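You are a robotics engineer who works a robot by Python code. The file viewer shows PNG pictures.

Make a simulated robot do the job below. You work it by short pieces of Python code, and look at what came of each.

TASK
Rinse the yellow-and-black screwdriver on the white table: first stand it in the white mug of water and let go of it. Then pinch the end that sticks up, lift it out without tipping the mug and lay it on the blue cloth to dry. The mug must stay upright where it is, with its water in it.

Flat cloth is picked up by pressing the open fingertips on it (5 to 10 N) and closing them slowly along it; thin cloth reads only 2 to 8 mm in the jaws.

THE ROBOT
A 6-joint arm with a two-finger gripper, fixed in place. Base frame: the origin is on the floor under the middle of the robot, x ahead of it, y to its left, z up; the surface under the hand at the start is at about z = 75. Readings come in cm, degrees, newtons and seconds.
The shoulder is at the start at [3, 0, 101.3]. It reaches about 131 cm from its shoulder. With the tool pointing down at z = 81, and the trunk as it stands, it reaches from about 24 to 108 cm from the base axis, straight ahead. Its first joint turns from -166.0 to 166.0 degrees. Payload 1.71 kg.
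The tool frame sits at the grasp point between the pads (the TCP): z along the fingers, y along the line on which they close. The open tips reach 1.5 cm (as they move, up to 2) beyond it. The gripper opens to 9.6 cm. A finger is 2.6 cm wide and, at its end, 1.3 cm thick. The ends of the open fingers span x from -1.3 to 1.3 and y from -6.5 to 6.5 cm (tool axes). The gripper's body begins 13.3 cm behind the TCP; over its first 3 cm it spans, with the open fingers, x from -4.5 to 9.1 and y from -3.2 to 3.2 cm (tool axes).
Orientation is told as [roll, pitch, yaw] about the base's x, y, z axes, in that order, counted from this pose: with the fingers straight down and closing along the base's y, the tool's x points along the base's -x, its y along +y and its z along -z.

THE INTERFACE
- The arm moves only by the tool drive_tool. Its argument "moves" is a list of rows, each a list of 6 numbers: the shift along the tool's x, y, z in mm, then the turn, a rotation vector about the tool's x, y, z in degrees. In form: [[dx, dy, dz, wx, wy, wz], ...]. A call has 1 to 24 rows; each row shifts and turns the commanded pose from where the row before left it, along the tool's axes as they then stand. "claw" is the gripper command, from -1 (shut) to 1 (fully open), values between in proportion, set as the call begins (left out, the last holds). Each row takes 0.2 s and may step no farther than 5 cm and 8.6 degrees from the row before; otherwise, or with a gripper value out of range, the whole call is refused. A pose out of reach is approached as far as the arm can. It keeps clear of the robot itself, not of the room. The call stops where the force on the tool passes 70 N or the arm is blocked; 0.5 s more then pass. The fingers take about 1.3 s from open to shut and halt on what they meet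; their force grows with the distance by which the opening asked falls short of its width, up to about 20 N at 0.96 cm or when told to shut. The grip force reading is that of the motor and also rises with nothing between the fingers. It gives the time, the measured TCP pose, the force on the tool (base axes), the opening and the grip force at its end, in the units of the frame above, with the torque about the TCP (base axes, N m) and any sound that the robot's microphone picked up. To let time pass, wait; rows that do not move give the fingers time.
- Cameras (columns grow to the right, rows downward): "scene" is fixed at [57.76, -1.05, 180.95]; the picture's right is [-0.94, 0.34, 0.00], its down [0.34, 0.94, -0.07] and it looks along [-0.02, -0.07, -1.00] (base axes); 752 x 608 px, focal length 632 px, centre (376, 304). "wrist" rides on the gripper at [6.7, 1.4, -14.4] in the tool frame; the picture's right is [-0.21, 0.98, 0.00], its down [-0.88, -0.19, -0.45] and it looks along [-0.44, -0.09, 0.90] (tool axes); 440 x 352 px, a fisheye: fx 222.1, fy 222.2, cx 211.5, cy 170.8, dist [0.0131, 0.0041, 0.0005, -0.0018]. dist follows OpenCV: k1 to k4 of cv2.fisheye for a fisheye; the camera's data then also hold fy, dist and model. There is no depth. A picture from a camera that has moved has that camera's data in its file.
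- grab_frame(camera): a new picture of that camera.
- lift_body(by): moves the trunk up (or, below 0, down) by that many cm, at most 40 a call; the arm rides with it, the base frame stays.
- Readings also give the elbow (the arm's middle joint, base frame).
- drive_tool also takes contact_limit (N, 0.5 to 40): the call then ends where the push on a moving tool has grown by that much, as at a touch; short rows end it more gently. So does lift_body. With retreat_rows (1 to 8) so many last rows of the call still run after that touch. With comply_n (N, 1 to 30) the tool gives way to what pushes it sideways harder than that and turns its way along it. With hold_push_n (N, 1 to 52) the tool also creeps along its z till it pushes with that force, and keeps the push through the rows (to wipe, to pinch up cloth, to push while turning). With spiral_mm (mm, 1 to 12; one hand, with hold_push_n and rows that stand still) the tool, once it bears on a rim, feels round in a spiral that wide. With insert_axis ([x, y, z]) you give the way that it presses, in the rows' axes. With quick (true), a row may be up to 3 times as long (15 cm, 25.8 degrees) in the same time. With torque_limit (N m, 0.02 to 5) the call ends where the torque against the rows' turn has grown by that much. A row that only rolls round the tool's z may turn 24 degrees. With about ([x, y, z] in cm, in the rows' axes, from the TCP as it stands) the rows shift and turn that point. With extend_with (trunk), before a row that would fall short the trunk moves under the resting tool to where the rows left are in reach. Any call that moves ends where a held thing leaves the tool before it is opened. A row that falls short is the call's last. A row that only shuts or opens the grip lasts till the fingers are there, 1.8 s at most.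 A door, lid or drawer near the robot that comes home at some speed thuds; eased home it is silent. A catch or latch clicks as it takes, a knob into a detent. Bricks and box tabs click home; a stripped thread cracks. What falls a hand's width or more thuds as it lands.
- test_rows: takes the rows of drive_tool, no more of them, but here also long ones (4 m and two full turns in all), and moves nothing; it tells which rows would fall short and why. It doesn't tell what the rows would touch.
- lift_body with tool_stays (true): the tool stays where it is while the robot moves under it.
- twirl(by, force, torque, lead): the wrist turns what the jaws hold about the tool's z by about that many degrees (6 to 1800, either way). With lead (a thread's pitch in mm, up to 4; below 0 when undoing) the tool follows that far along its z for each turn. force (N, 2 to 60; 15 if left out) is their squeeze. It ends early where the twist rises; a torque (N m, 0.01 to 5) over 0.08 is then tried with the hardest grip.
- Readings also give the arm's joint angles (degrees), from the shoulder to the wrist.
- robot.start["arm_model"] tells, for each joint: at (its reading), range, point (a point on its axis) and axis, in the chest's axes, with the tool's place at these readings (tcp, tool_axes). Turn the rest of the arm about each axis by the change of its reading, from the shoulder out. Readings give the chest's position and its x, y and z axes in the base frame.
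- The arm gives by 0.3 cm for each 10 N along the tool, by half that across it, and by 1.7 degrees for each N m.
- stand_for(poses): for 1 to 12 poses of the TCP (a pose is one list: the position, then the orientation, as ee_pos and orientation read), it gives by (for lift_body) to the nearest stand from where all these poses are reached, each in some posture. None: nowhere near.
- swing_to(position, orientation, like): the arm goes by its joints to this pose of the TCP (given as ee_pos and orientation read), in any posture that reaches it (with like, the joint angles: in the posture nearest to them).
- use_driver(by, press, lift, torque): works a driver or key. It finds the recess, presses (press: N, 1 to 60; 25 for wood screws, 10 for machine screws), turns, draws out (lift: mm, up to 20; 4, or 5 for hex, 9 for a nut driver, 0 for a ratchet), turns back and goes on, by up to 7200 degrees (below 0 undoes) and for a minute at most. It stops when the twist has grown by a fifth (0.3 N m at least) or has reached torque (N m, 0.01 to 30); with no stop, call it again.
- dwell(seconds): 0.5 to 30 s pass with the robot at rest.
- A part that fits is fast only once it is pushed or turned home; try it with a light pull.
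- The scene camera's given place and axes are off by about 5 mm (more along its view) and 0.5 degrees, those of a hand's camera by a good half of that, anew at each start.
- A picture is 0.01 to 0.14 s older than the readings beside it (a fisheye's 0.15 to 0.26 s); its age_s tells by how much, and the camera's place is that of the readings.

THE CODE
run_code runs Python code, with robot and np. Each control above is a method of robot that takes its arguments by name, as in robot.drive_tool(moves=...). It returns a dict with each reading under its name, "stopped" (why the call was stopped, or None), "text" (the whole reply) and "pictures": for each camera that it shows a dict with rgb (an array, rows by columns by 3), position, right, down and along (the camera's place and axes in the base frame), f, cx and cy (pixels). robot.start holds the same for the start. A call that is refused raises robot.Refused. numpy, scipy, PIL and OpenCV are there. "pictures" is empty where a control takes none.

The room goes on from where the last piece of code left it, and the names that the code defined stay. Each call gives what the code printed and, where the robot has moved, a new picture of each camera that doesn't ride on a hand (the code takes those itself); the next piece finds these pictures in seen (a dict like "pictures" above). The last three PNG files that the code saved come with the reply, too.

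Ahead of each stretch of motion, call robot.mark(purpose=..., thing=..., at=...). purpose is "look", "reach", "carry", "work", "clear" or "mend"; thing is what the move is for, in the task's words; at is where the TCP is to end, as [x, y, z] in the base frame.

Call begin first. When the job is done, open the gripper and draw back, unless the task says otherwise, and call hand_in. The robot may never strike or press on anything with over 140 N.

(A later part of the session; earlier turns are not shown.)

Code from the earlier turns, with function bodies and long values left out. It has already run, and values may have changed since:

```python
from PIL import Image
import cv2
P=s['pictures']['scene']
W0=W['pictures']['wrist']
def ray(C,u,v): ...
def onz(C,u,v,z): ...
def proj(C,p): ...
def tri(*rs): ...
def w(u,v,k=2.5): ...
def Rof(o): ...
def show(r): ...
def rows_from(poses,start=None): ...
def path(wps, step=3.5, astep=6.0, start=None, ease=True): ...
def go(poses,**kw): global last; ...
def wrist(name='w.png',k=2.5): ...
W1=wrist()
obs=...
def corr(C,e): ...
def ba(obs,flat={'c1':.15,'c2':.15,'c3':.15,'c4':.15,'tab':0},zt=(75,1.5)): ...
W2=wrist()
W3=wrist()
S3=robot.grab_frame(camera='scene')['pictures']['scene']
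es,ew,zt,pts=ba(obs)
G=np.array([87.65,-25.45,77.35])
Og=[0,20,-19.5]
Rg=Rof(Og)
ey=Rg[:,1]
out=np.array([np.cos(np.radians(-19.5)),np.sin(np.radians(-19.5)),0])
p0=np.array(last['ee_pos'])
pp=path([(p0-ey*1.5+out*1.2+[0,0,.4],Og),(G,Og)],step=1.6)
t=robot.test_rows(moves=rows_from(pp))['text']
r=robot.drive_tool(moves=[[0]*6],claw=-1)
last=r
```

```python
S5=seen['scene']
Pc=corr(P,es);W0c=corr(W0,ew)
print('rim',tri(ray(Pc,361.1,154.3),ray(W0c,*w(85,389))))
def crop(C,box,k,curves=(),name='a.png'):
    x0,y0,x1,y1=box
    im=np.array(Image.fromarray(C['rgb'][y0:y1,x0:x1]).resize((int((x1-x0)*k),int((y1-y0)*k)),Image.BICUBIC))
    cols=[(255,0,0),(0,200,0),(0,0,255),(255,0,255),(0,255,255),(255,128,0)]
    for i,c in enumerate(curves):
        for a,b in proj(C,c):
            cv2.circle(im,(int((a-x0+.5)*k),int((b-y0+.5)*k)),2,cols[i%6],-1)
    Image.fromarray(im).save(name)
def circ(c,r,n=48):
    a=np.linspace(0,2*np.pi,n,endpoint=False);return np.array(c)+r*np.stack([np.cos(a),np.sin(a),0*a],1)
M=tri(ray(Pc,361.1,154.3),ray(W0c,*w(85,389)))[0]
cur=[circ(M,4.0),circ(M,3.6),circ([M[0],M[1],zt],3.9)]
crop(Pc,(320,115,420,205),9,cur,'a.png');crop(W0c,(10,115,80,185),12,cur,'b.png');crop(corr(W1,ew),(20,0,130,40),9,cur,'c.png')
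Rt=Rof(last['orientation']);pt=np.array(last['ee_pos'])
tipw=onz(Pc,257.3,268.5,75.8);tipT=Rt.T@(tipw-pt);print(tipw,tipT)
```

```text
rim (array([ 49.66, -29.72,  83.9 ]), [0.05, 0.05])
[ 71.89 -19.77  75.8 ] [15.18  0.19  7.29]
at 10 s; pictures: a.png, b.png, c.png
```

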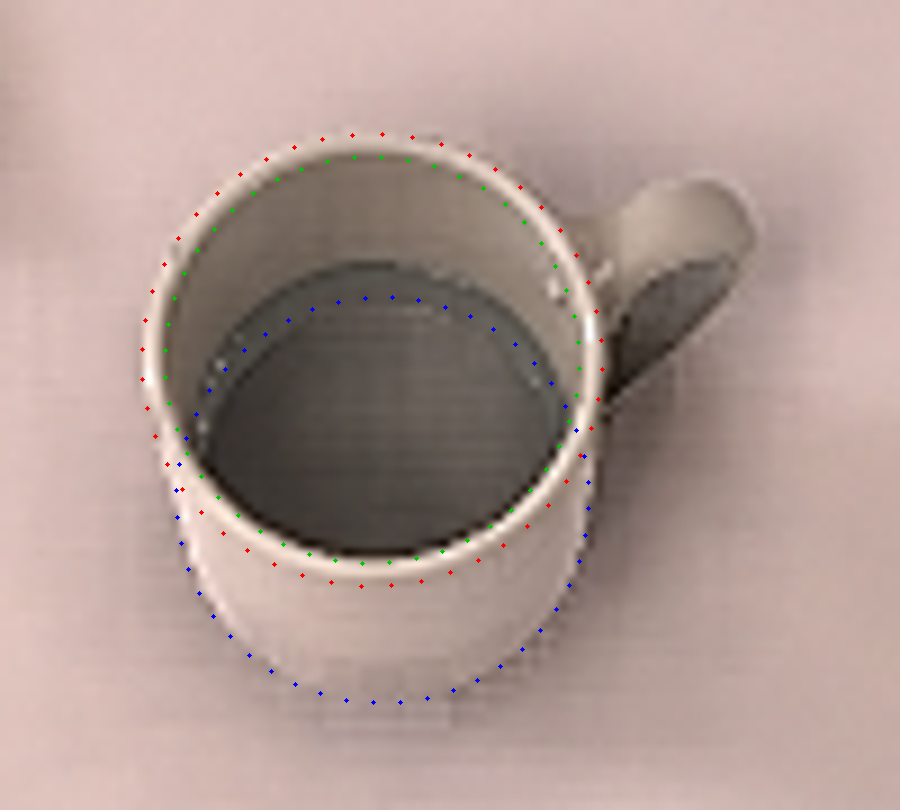

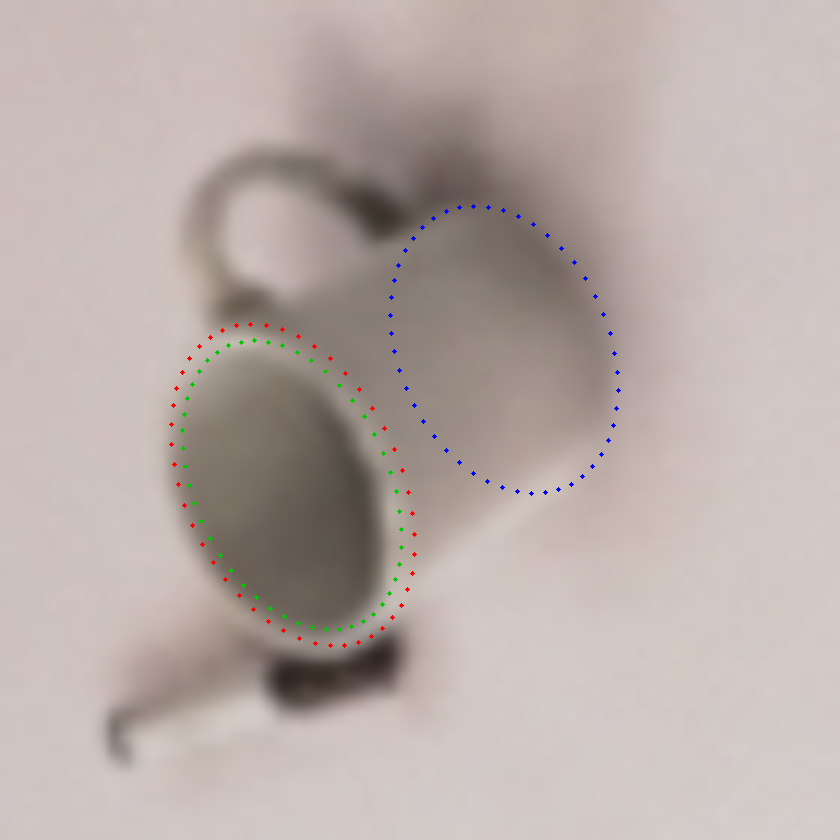

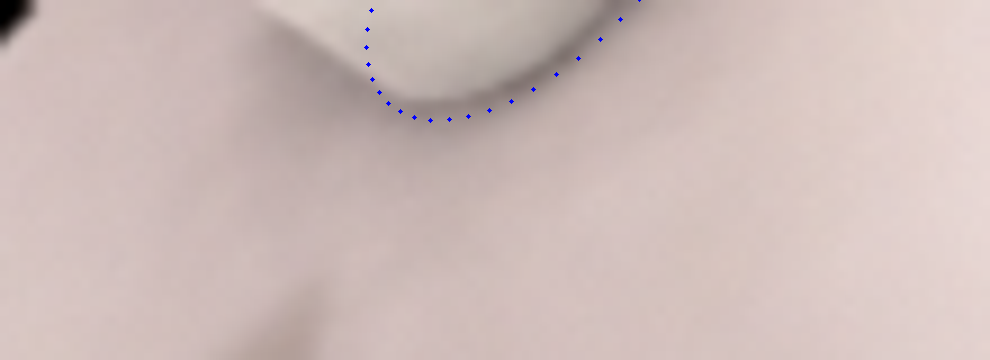

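```python
M=np.array([49.7,-29.72,84.2]);yaw=-19.5
def at_tip(t,pitch,yw=None):
    o=[0,pitch,yaw if yw is None else yw];return (np.array(t,float)-Rof(o)@tipT,o)
wp=[at_tip([71.2,-20.1,81.5],18),at_tip([57,-26.6,90.5],-18),at_tip([M[0],M[1],88.3],-32)]
pp=path(wp,step=3.5,astep=6)
tips=np.array([p+R@tipT for p,R in pp]);print(np.c_[np.array([p for p,R in pp]),tips])
t=robot.test_rows(moves=rows_from(pp))['text'];print(t)
fin=at_tip(np.r_[(M-out*2.8)[:2],75.9],-32)[0]
if 'every row' in t:
    robot.mark(purpose='carry',thing='screwdriver into the white mug of water',at=[float(x) for x in fin])
    r=go(pp)
    W6=wrist()
```

```text
[[ 87.59 -25.6   78.43  71.86 -19.8   76.8 ]
 [ 87.37 -25.68  80.85  71.65 -19.9   79.01]
 [ 86.82 -25.87  83.97  71.16 -20.12  81.68]
 [ 85.83 -26.18  86.92  70.27 -20.47  83.92]
 [ 84.2  -26.67  89.98  68.85 -21.03  85.94]
 [ 82.06 -27.29  93.    67.06 -21.77  87.69]
 [ 79.54 -27.99  95.83  65.04 -22.66  89.12]
 [ 76.75 -28.75  98.3   62.91 -23.65  90.17]
 [ 73.82 -29.52 100.28  60.78 -24.7   90.79]
 [ 70.87 -30.26 101.62  58.7  -25.75  90.89]
 [ 68.02 -30.94 102.16  56.72 -26.74  90.39]
 [ 64.98 -31.59 102.35  54.58 -27.7   89.68]
 [ 61.64 -32.24 102.48  52.19 -28.7   88.99]
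 [ 59.19 -32.71 102.52  50.45 -29.41  88.51]
 [ 58.13 -32.91 102.53  49.7  -29.72  88.3 ]]
every row is in reach
{'stopped': None, 'clock': 13.1, 'ee_pos': [58.31, -32.91, 102.49], 'orientation': [-0.4, -32.1, -19.2], 'ft_force': [-0.2, 0.1, -1.2], 'ft_torque': [0.01, -0.03, -0.03], 'gripper_width': 3.24, 'grip_force': 20.2, 'joint angles': [34.8, 2.2, 0.0, 125.3, 9.7, 58.2, -18.1]}
{"joints allow a turn about the tool's z of": [190.0, -150.0]}
at 13 s; pictures: scene, w.png
```

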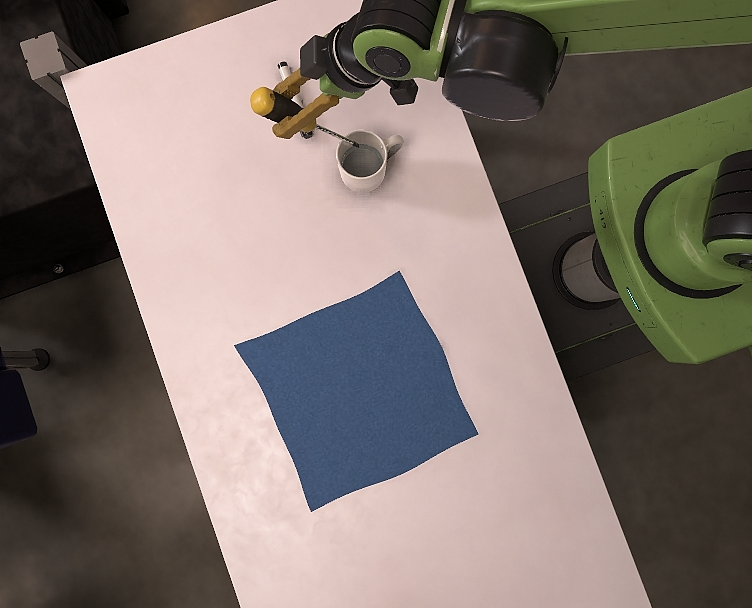

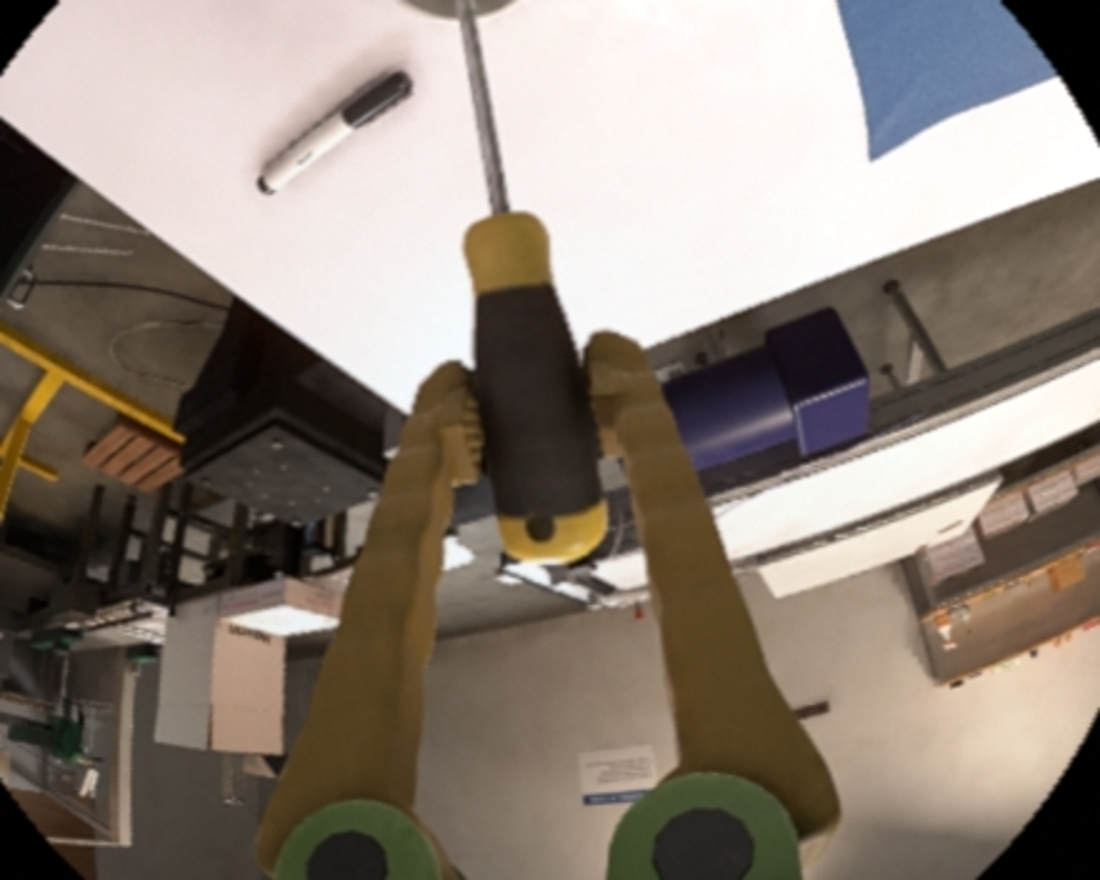

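```python
S6=seen['scene']
obs['c4'].append((W6,*w(871,161)));obs['mk1'].append((W6,*w(408,79)));obs['mk2'].append((W6,*w(261,188)))
obs['rim']=[(P,360.9,153.9),(W0,*w(83,390))]
es,ew,zt,pts=ba(obs)
Rt6=Rof(last['orientation']);pt6=np.array(last['ee_pos'])
S6c=corr(S6,es);Pc=corr(P,es)
def toT(rr,p,R): return (R.T@(rr[0]-p),R.T@rr[1])
tw=pt6+Rt6@tipT;print(tw,proj(S6c,tw))
axT=Rt.T@(np.array([87.7,-25.6,76.85])-tipw);axT/=np.linalg.norm(axT)
line=np.array([pt6+Rt6@(tipT+axT*k) for k in(0,5,11,21.8)])
cur=[circ(M,4.0),circ(M,3.6),line]
crop(S6c,(240,70,410,200),6,cur,'a.png');crop(corr(W6,ew),(120,0,300,240),4,cur,'b.png')
crop(S6c,(330,125,390,175),14,[],'c.png')
```

```text
cost 9.933576406500773 scene [ 0.13  0.23 -0.15 -0.35  0.08  0.18] wrist [-0.11  0.1   0.1  -0.27 -0.1  -0.23] table 75.2281709725018 0.1836441645129378
c1 [ 49.58 -11.35  75.37] [0.21 0.25 0.2 ]
c2 [46.75 18.6  75.38] [0.22 0.27 0.21]
c3 [76.77 20.9  75.38] [0.26 0.3  0.21]
c4 [79.8  -8.91 75.42] [0.2  0.25 0.17]
tab [ 92.84 -62.77  75.2 ] [0.24 0.33 0.2 ]
tip [ 66.76 -15.82  75.71] [0.21 0.23 0.2 ]
hole [ 85.62 -22.74  78.51] [0.21 0.24 0.56]
neck [ 77.14 -19.49  76.86] [0.21 0.23 0.3 ]
butt [ 86.91 -22.98  77.78] [0.22 0.24 0.64]
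mk1 [ 56.38 -37.78  76.32] [0.19 0.23 0.17]
mk2 [ 56.32 -51.96  75.96] [0.19 0.26 0.19]
tip2 [ 71.79 -19.93  75.82] [0.22 0.22 0.24]
rim [ 49.64 -29.71  84.32] [0.2  0.26 0.41]
[ 49.87 -29.82  88.24] [[358.57 145.78]]
at 13 s; pictures: a.png, b.png, c.png
```

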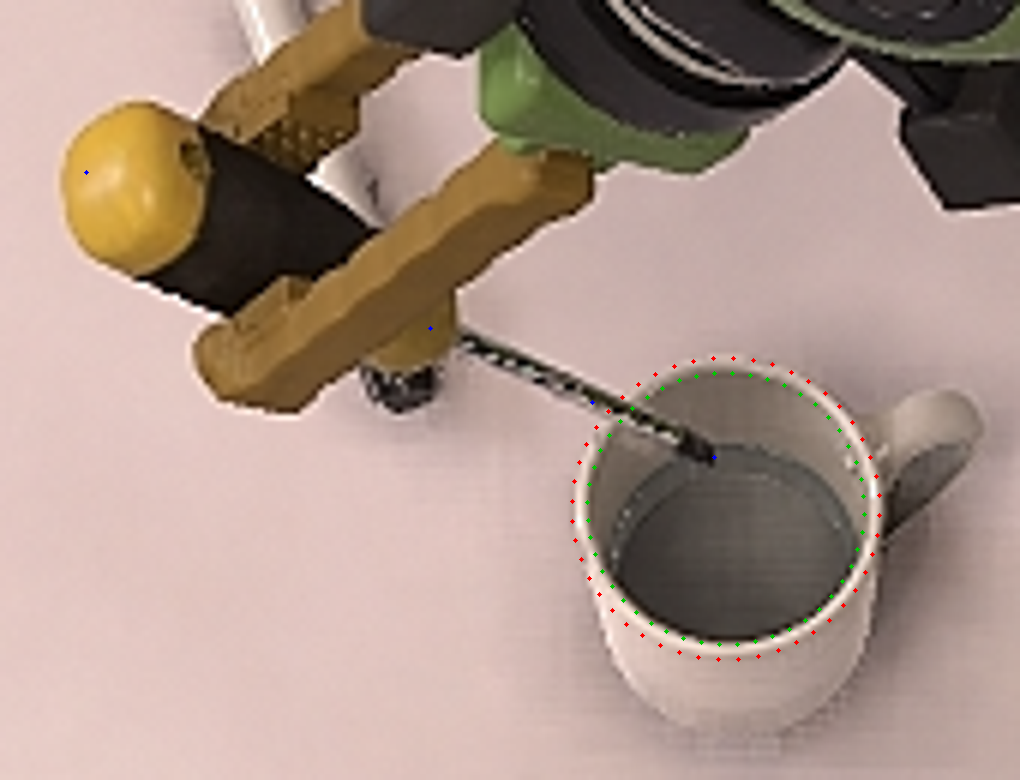

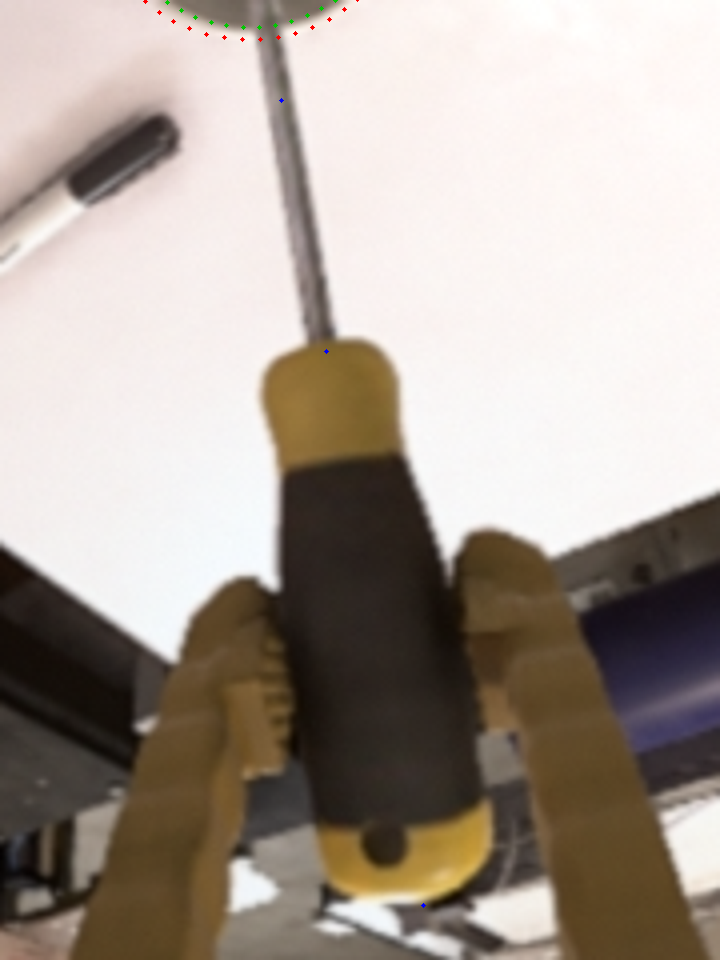

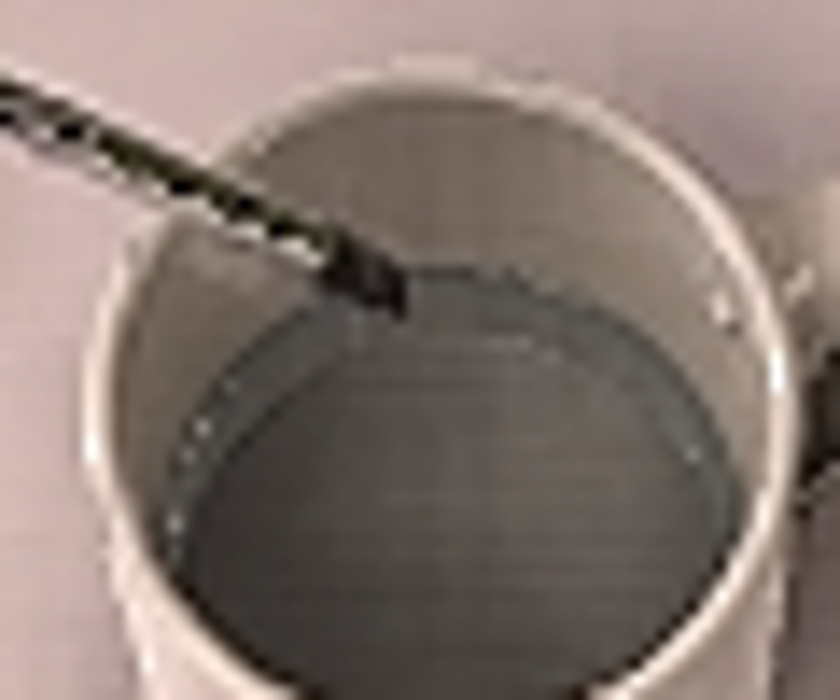

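```python
M=np.array([49.65,-29.75,84.25])
def mt(a,z): return np.r_[(M+out*a)[:2],z]
pp=path([at_tip(mt(-.7,82),-32),at_tip(mt(-2.5,77.1),-32)],step=2.0)
print(np.array([p+R@tipT for p,R in pp])-M)
r=go(pp)
def tipnow(): return np.array(last['ee_pos'])+Rof(last['orientation'])@tipT
print('tip',tipnow(),(tipnow()-M)@out)
if r['stopped'] is None:
    r=go(path([at_tip(mt(-2.8,75.85),-31.5)],step=.25,ease=False),contact_limit=2.5)
    print('tip',tipnow(),(tipnow()-M)@out)
W7=wrist()
```

```text
[[ 0.19 -0.06  3.41]
 [ 0.07 -0.    2.06]
 [-0.2   0.1   0.16]
 [-0.55  0.2  -1.72]
 [-0.99  0.33 -3.56]
 [-1.61  0.56 -5.37]
 [-2.12  0.75 -6.62]
 [-2.36  0.83 -7.15]]
{'stopped': None, 'clock': 15.0, 'ee_pos': [55.65, -31.87, 91.17], 'orientation': [0.1, -32.0, -19.5], 'ft_force': [-0.1, -0.3, -0.7], 'ft_torque': [0.01, -0.06, 0.01], 'gripper_width': 3.24, 'grip_force': 19.8, 'joint angles': [35.8, 11.2, 0.0, 143.4, 10.6, 58.8, -19.2]}
{"joints allow a turn about the tool's z of": [190.0, -150.0]}
tip [ 47.22 -28.67  76.94] -2.648025413797922
{'stopped': None, 'clock': 16.4, 'ee_pos': [55.5, -32.18, 90.1], 'orientation': [0.1, -31.5, -19.6], 'ft_force': [-0.1, 0.5, -1.3], 'ft_torque': [0.01, -0.02, -0.02], 'gripper_width': 3.24, 'grip_force': 19.7, 'joint angles': [35.9, 12.6, 0.0, 145.0, 10.5, 59.1, -19.2]}
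{"joints allow a turn about the tool's z of": [190.0, -150.0]}
tip [ 46.96 -28.93  75.95] -2.809395012090395
at 16 s; pictures: scene, w.png
```

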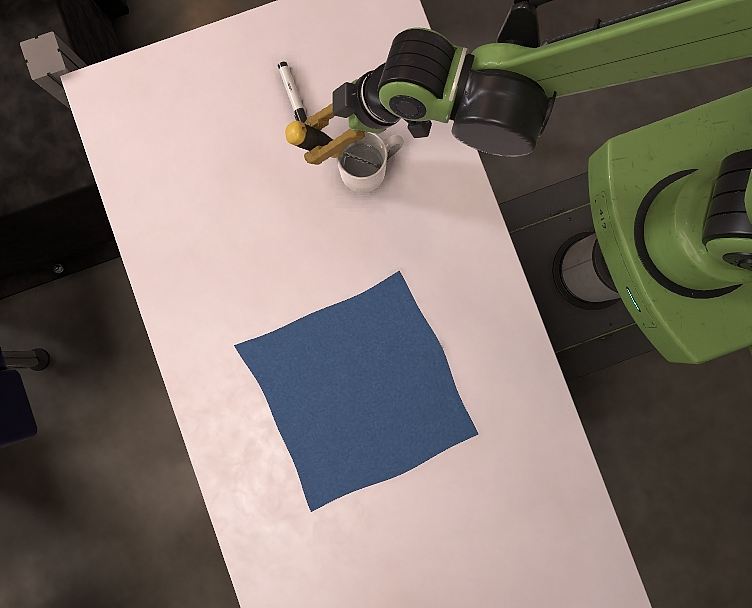

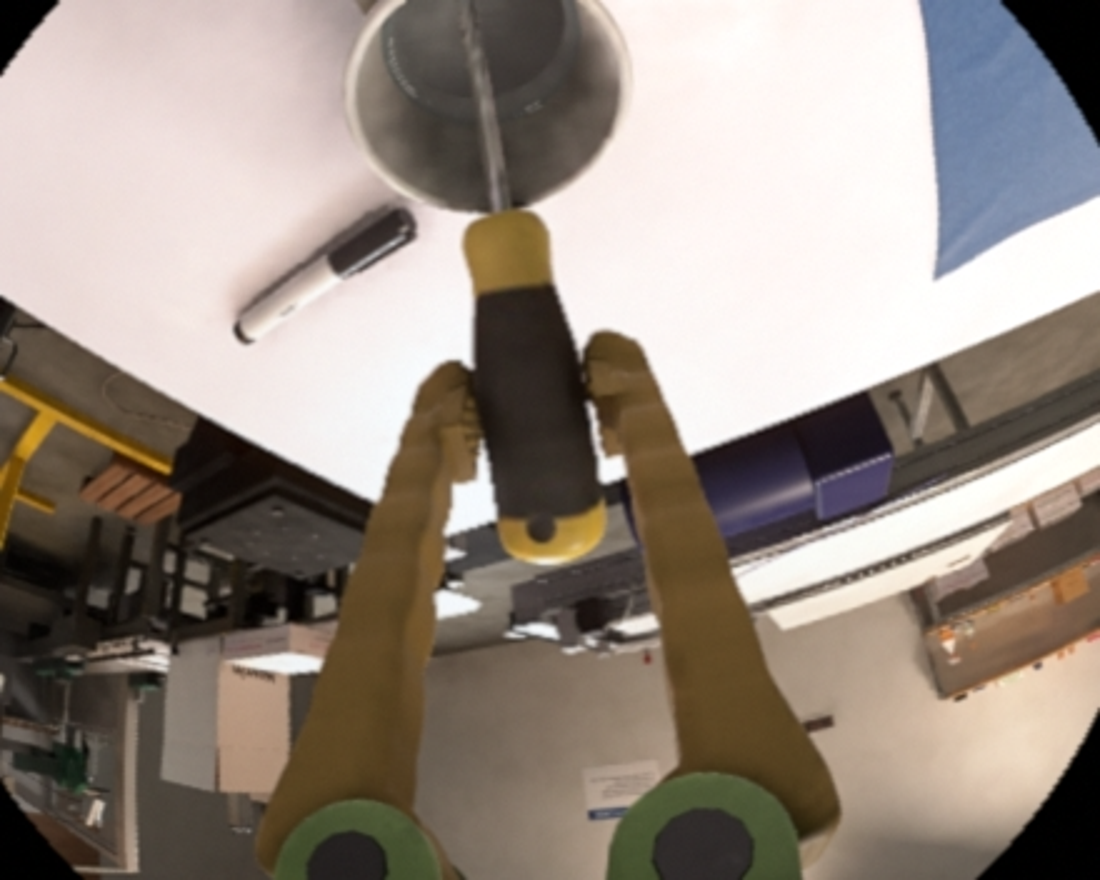

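```python
S7=seen['scene'];W7c=corr(W7,ew)
R7=Rof(last['orientation']);p7=np.array(last['ee_pos'])
line=np.array([p7+R7@(tipT+axT*k) for k in(0,5,11,21.8)])
cur=[circ(M,4.0),circ(M,3.6),line,circ([M[0],M[1],75.6],3.3)]
crop(W7c,(120,0,280,130),7,cur,'b.png');crop(corr(S7,es),(280,105,410,200),8,cur,'a.png')
```

```text
at 16 s; pictures: b.png, a.png
```

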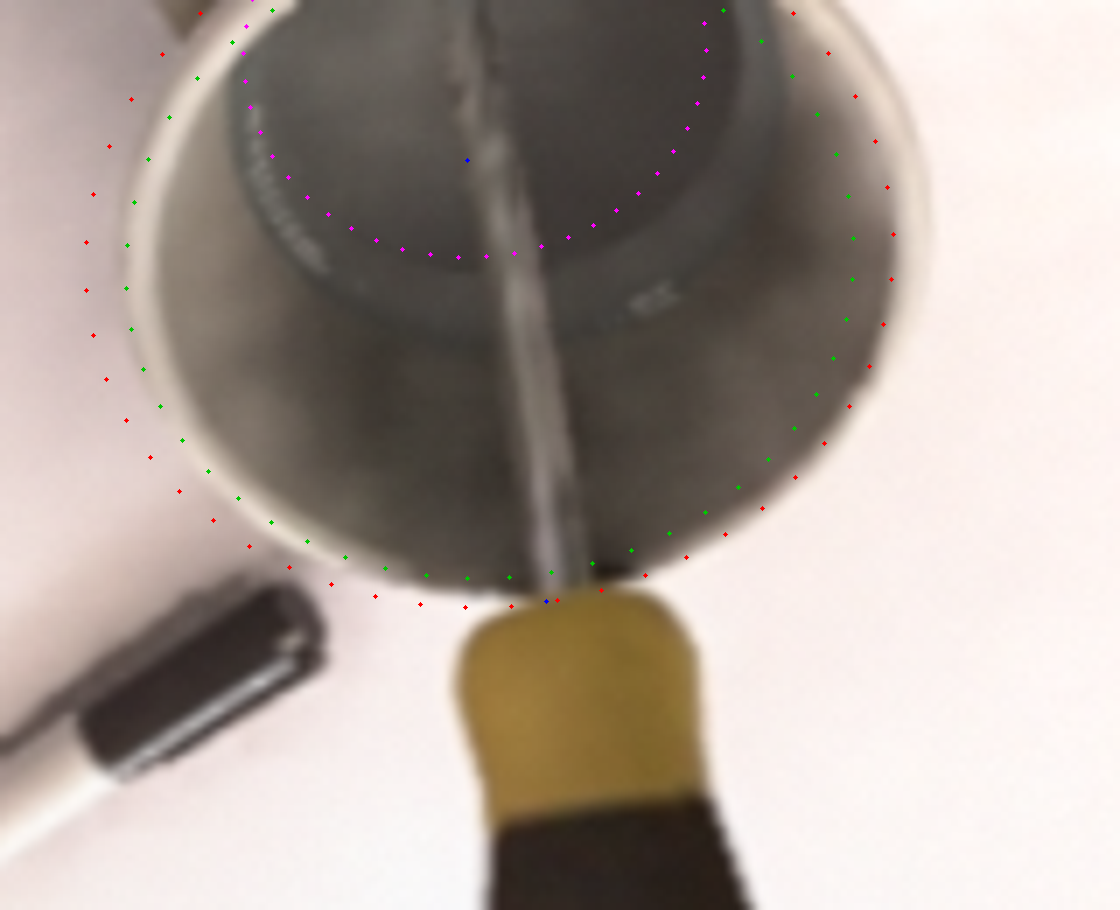

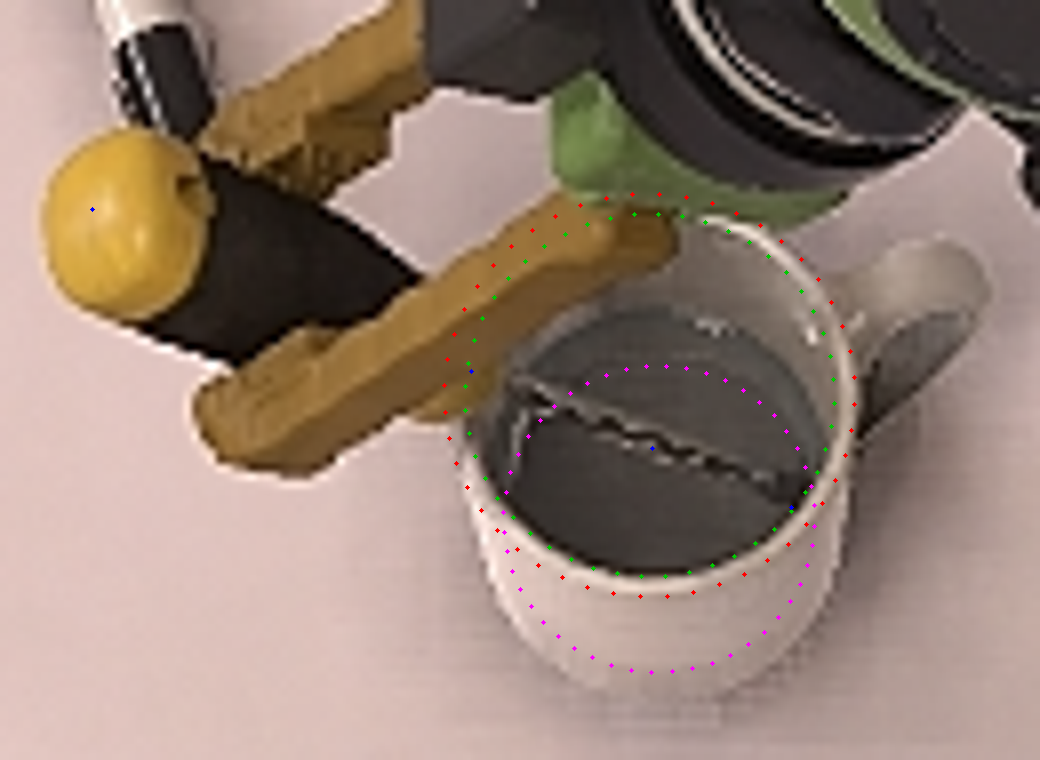

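```python
t0=tipnow()
r=go(path([at_tip(t0+[0,0,-.45]+ey*.1,-30.5)],step=.14,ease=False),contact_limit=2.0)
print('tip',tipnow(),(tipnow()-M)@out)
W8=wrist()
```

```text
{'stopped': "stopped in row 2: the force on the tool changed by as much as was asked; the commanded pose now lies on the row's line, as far along as the tool got", 'clock': 17.3, 'ee_pos': [55.51, -32.15, 90.06], 'orientation': [-0.1, -31.8, -19.5], 'ft_force': [0.3, 0.0, -1.6], 'ft_torque': [-0.06, -0.09, 0.0], 'gripper_width': 3.24, 'grip_force': 19.8, 'joint angles': [35.9, 12.7, 0.0, 145.1, 10.6, 58.9, -19.2]}
{"joints allow a turn about the tool's z of": [190.0, -150.0], 'stopped in row 2': "the force on the tool changed by as much as was asked; the commanded pose now lies on the row's line, as far along as the tool got"}
tip [ 47.03 -28.96  75.86] -2.735792920264099
at 17 s; pictures: scene, w.png
```

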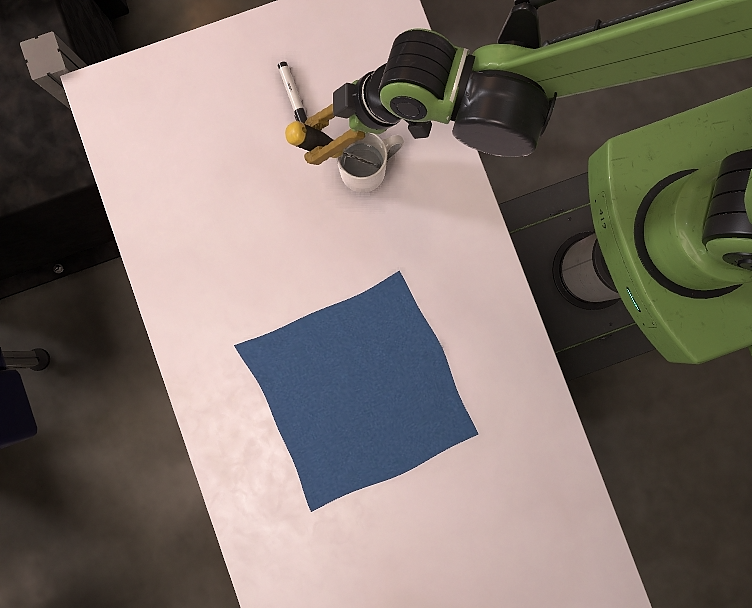

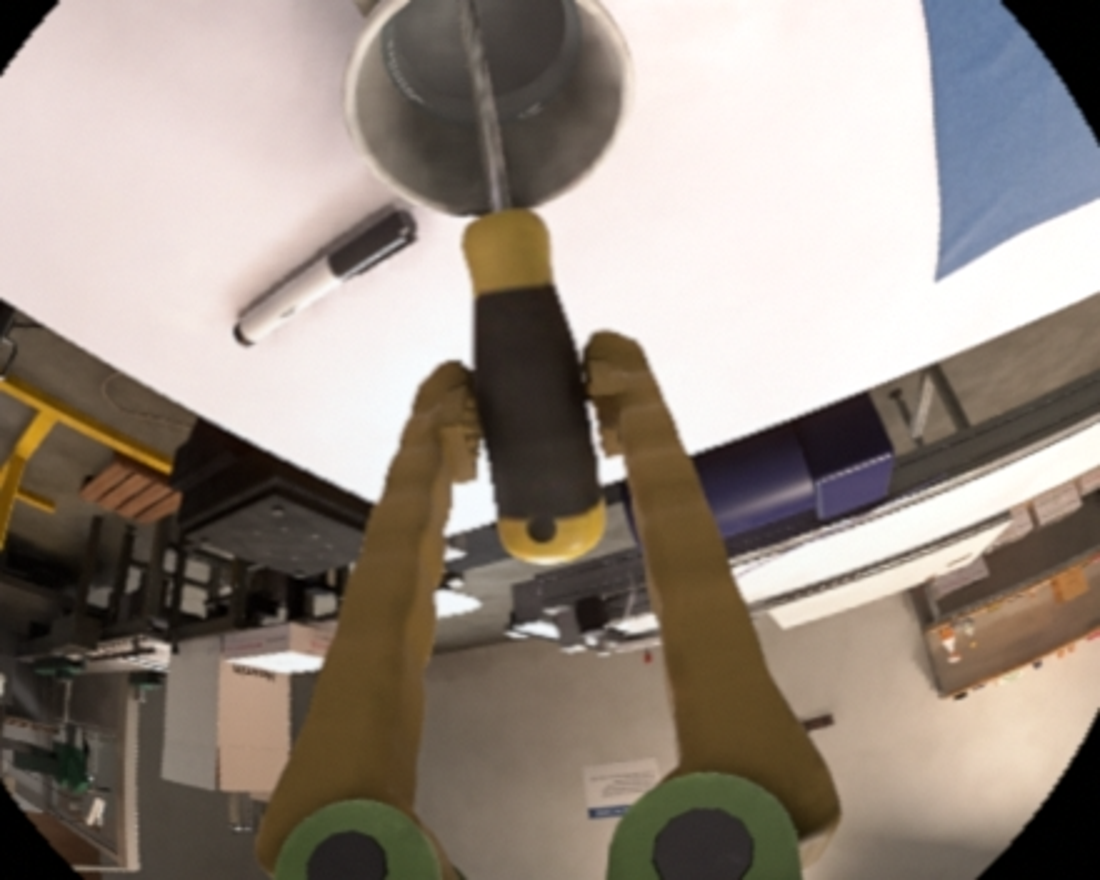

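```python
robot.mark(purpose='clear',thing='screwdriver standing in the white mug',at=[float(x) for x in last['ee_pos']])
r=robot.drive_tool(moves=[[0]*6],claw=1);last=r;show(r)
W9=wrist('a.png')
r=robot.dwell(seconds=2.0);last=r;show(r)
W10=wrist()
```

```text
{'stopped': None, 'clock': 18.7, 'ee_pos': [55.54, -32.15, 90.07], 'orientation': [-0.1, -31.4, -19.5], 'ft_force': [0.1, 0.3, -0.6], 'ft_torque': [-0.02, 0.02, 0.01], 'gripper_width': 9.59, 'grip_force': 0.0, 'joint angles': [35.7, 12.7, 0.0, 144.9, 10.2, 59.2, -19.0]}
{'mean force': [-0.1, -0.03, 0.05], "joints allow a turn about the tool's z of": [190.0, -150.0]}
{'stopped': None, 'clock': 20.7, 'ee_pos': [55.54, -32.15, 90.07], 'orientation': [-0.1, -31.4, -19.5], 'ft_force': [0.2, 0.1, 0.3], 'ft_torque': [0.02, -0.02, 0.02], 'gripper_width': 9.59, 'grip_force': 0.0, 'joint angles': [35.8, 12.7, 0.0, 144.9, 10.2, 59.2, -19.0]}
{'mean force': [0.13, -0.1, -0.22]}
at 21 s; pictures: scene, a.png, w.png
```

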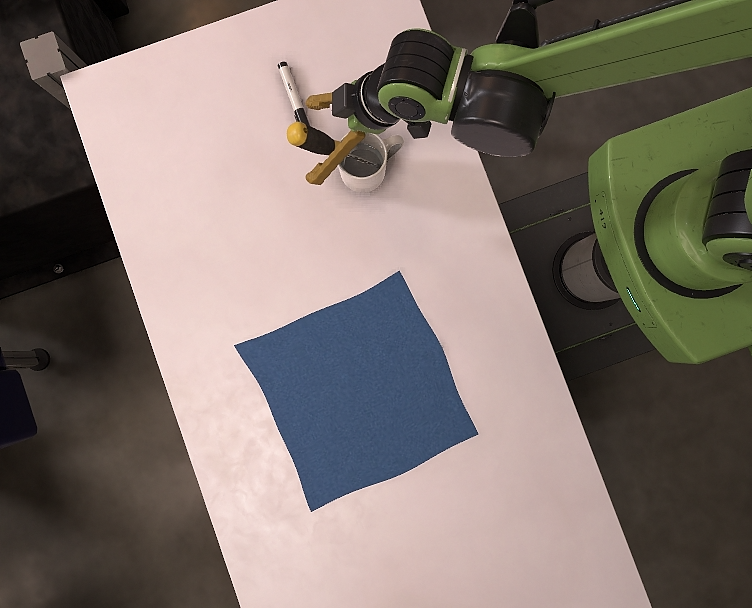

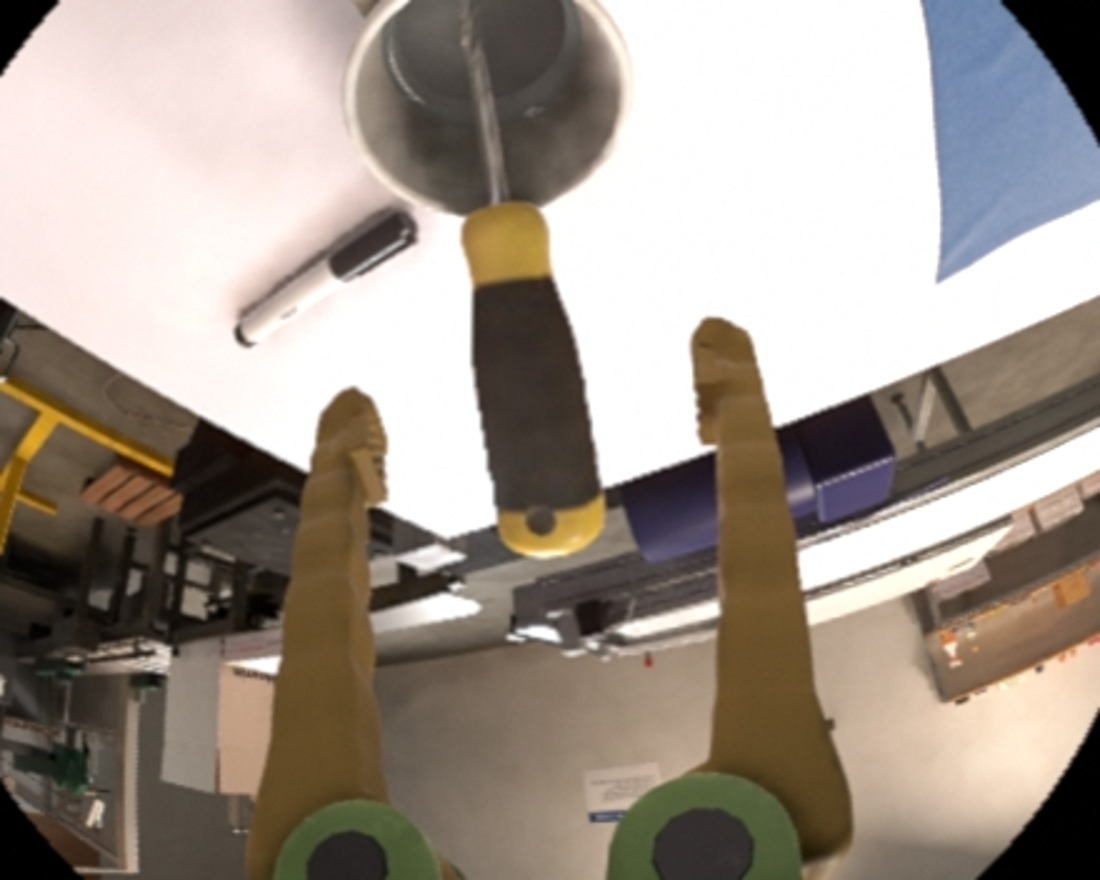

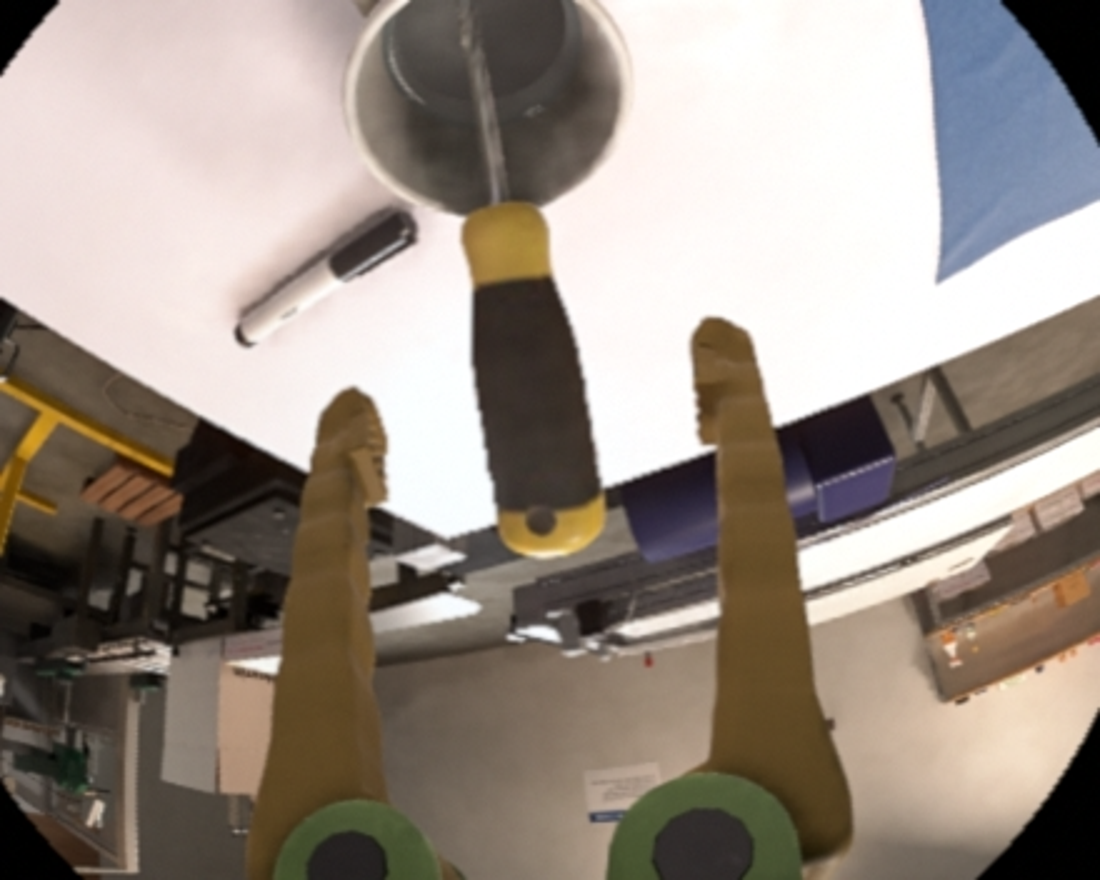

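```python
robot.mark(purpose='reach',thing="screwdriver's end that sticks up",at=[float(x) for x in last['ee_pos']])
r=robot.drive_tool(moves=[[0]*6],claw=-1);last=r;show(r)
W11=wrist()
```

```text
{'stopped': None, 'clock': 22.7, 'ee_pos': [55.52, -32.17, 90.11], 'orientation': [-0.1, -31.2, -19.7], 'ft_force': [2.8, -0.9, 1.5], 'ft_torque': [0.05, 0.14, -0.03], 'gripper_width': 3.3, 'grip_force': 19.4, 'joint angles': [35.7, 12.6, 0.0, 144.8, 10.0, 59.3, -18.8]}
{'mean force': [0.07, 0.31, 0.4], "joints allow a turn about the tool's z of": [190.0, -150.0]}
at 23 s; pictures: scene, w.png
```

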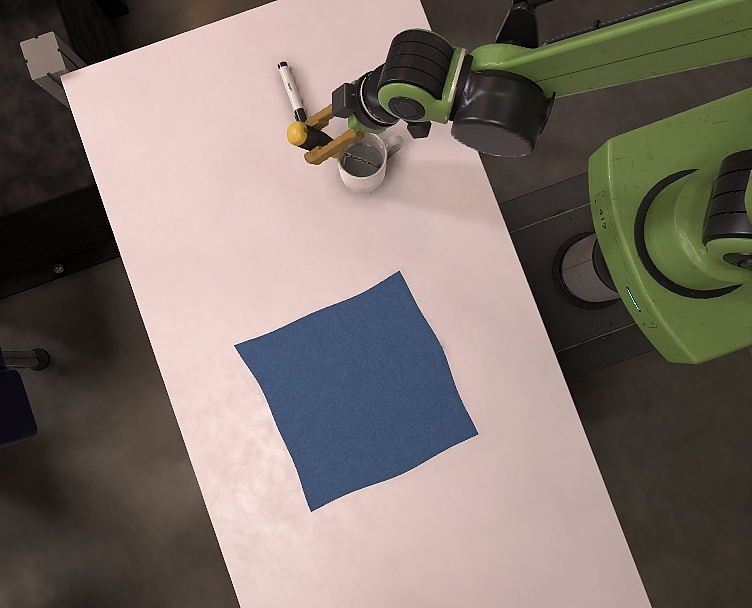

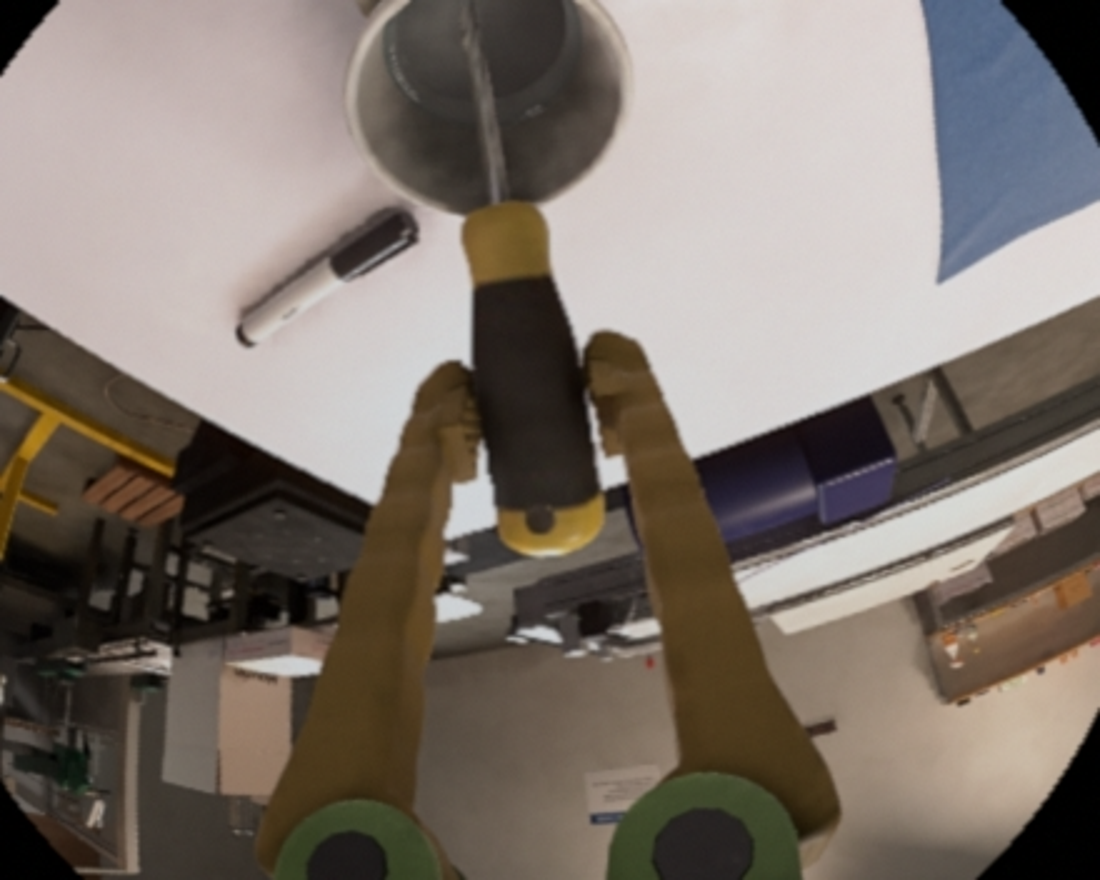

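```python
tipT=tipT-axT*.3
Cc=np.mean([pts[k] for k in('c1','c2','c3','c4')],0)
Pl=Cc+out*6.1;Pl[2]=77.55;Op=[0,20.3,yaw]
print(Cc,Pl)
robot.mark(purpose='carry',thing='screwdriver out of the mug onto the blue cloth',at=[float(x) for x in Pl])
pp=path([at_tip(mt(-1.5,80.5),-32),at_tip(mt(0,88.5),-32)],step=2.0)
tp=np.array([p+R@tipT for p,R in pp]);print(np.c_[(tp-M)@out,tp[:,2]])
r=go(pp)
W12=wrist()
```

```text
[63.22  4.81 75.38] [68.97  2.77 77.55]
[[-2.84 76.28]
 [-2.39 77.5 ]
 [-1.82 79.27]
 [-1.37 81.09]
 [-0.97 82.93]
 [-0.61 84.77]
 [-0.28 86.63]
 [-0.08 87.94]
 [-0.   88.5 ]]
{'stopped': None, 'clock': 25.1, 'ee_pos': [58.22, -33.15, 102.92], 'orientation': [0.3, -32.2, -19.3], 'ft_force': [0.0, -1.1, -1.1], 'ft_torque': [0.0, 0.01, 0.0], 'gripper_width': 3.3, 'grip_force': 20.0, 'joint angles': [35.3, 2.1, 0.0, 124.6, 10.8, 58.5, -19.0]}
{"joints allow a turn about the tool's z of": [190.0, -150.0]}
at 25 s; pictures: scene, w.png
```

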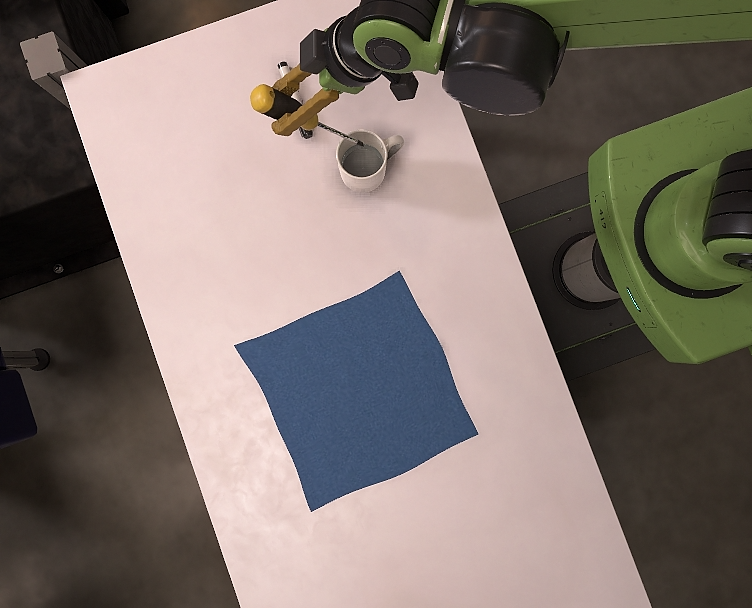

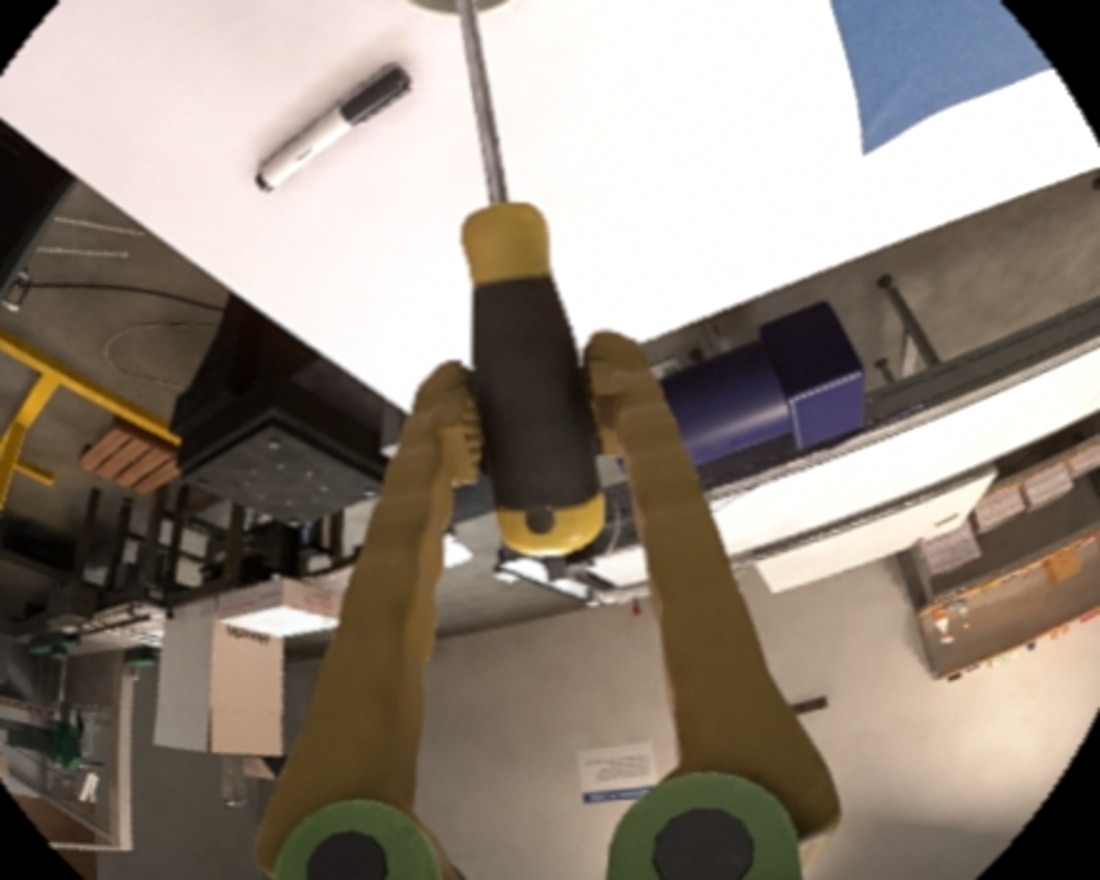

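```python
pp=path([at_tip([50,-19,89],-17),(Pl+[-.8,-2.5,6.5],[0,17,yaw]),(Pl+[0,0,1.3],Op)],step=3.5,astep=6)
tp=np.array([p+R@tipT for p,R in pp]);print(np.c_[np.array([p for p,R in pp]),tp])
t=robot.test_rows(moves=rows_from(pp))['text'];print(t)
if 'every row' in t:
    r=go(pp)
    W13=wrist()
```

```text
[[ 58.59 -32.22 102.79  49.7  -28.86  88.52]
 [ 59.43 -30.05 102.4   49.75 -26.42  88.73]
 [ 60.58 -27.01 101.7   49.87 -23.02  88.93]
 [ 61.61 -24.08 100.83  49.98 -19.76  89.  ]
 [ 62.49 -21.2   99.8   50.06 -16.6   88.93]
 [ 63.34 -18.27  98.52  50.17 -13.4   88.68]
 [ 64.13 -15.32  97.01  50.3  -10.21  88.26]
 [ 64.89 -12.4   95.3   50.49  -7.09  87.66]
 [ 65.6   -9.56  93.41  50.72  -4.09  86.89]
 [ 66.27  -6.87  91.37  51.02  -1.26  85.92]
 [ 66.91  -4.36  89.21  51.36   1.35  84.77]
 [ 67.5   -2.1   86.94  51.75   3.68  83.42]
 [ 68.05  -0.13  84.6   52.17   5.7   81.86]
 [ 68.55   1.48  81.96  52.58   7.34  79.86]
 [ 68.85   2.41  79.79  52.84   8.28  78.06]
 [ 68.97   2.77  78.85  52.95   8.65  77.26]]
every row is in reach
{'stopped': None, 'clock': 29.2, 'ee_pos': [68.98, 2.76, 78.68], 'orientation': [-0.1, 20.2, -19.6], 'ft_force': [-0.2, 0.3, -0.7], 'ft_torque': [-0.05, -0.02, 0.01], 'gripper_width': 3.3, 'grip_force': 19.4, 'joint angles': [0.1, 41.3, 0.0, 139.9, 6.8, 108.3, 20.6]}
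{"joints allow a turn about the tool's z of": [150.0, -190.0]}
at 29 s; pictures: scene, w.png
```

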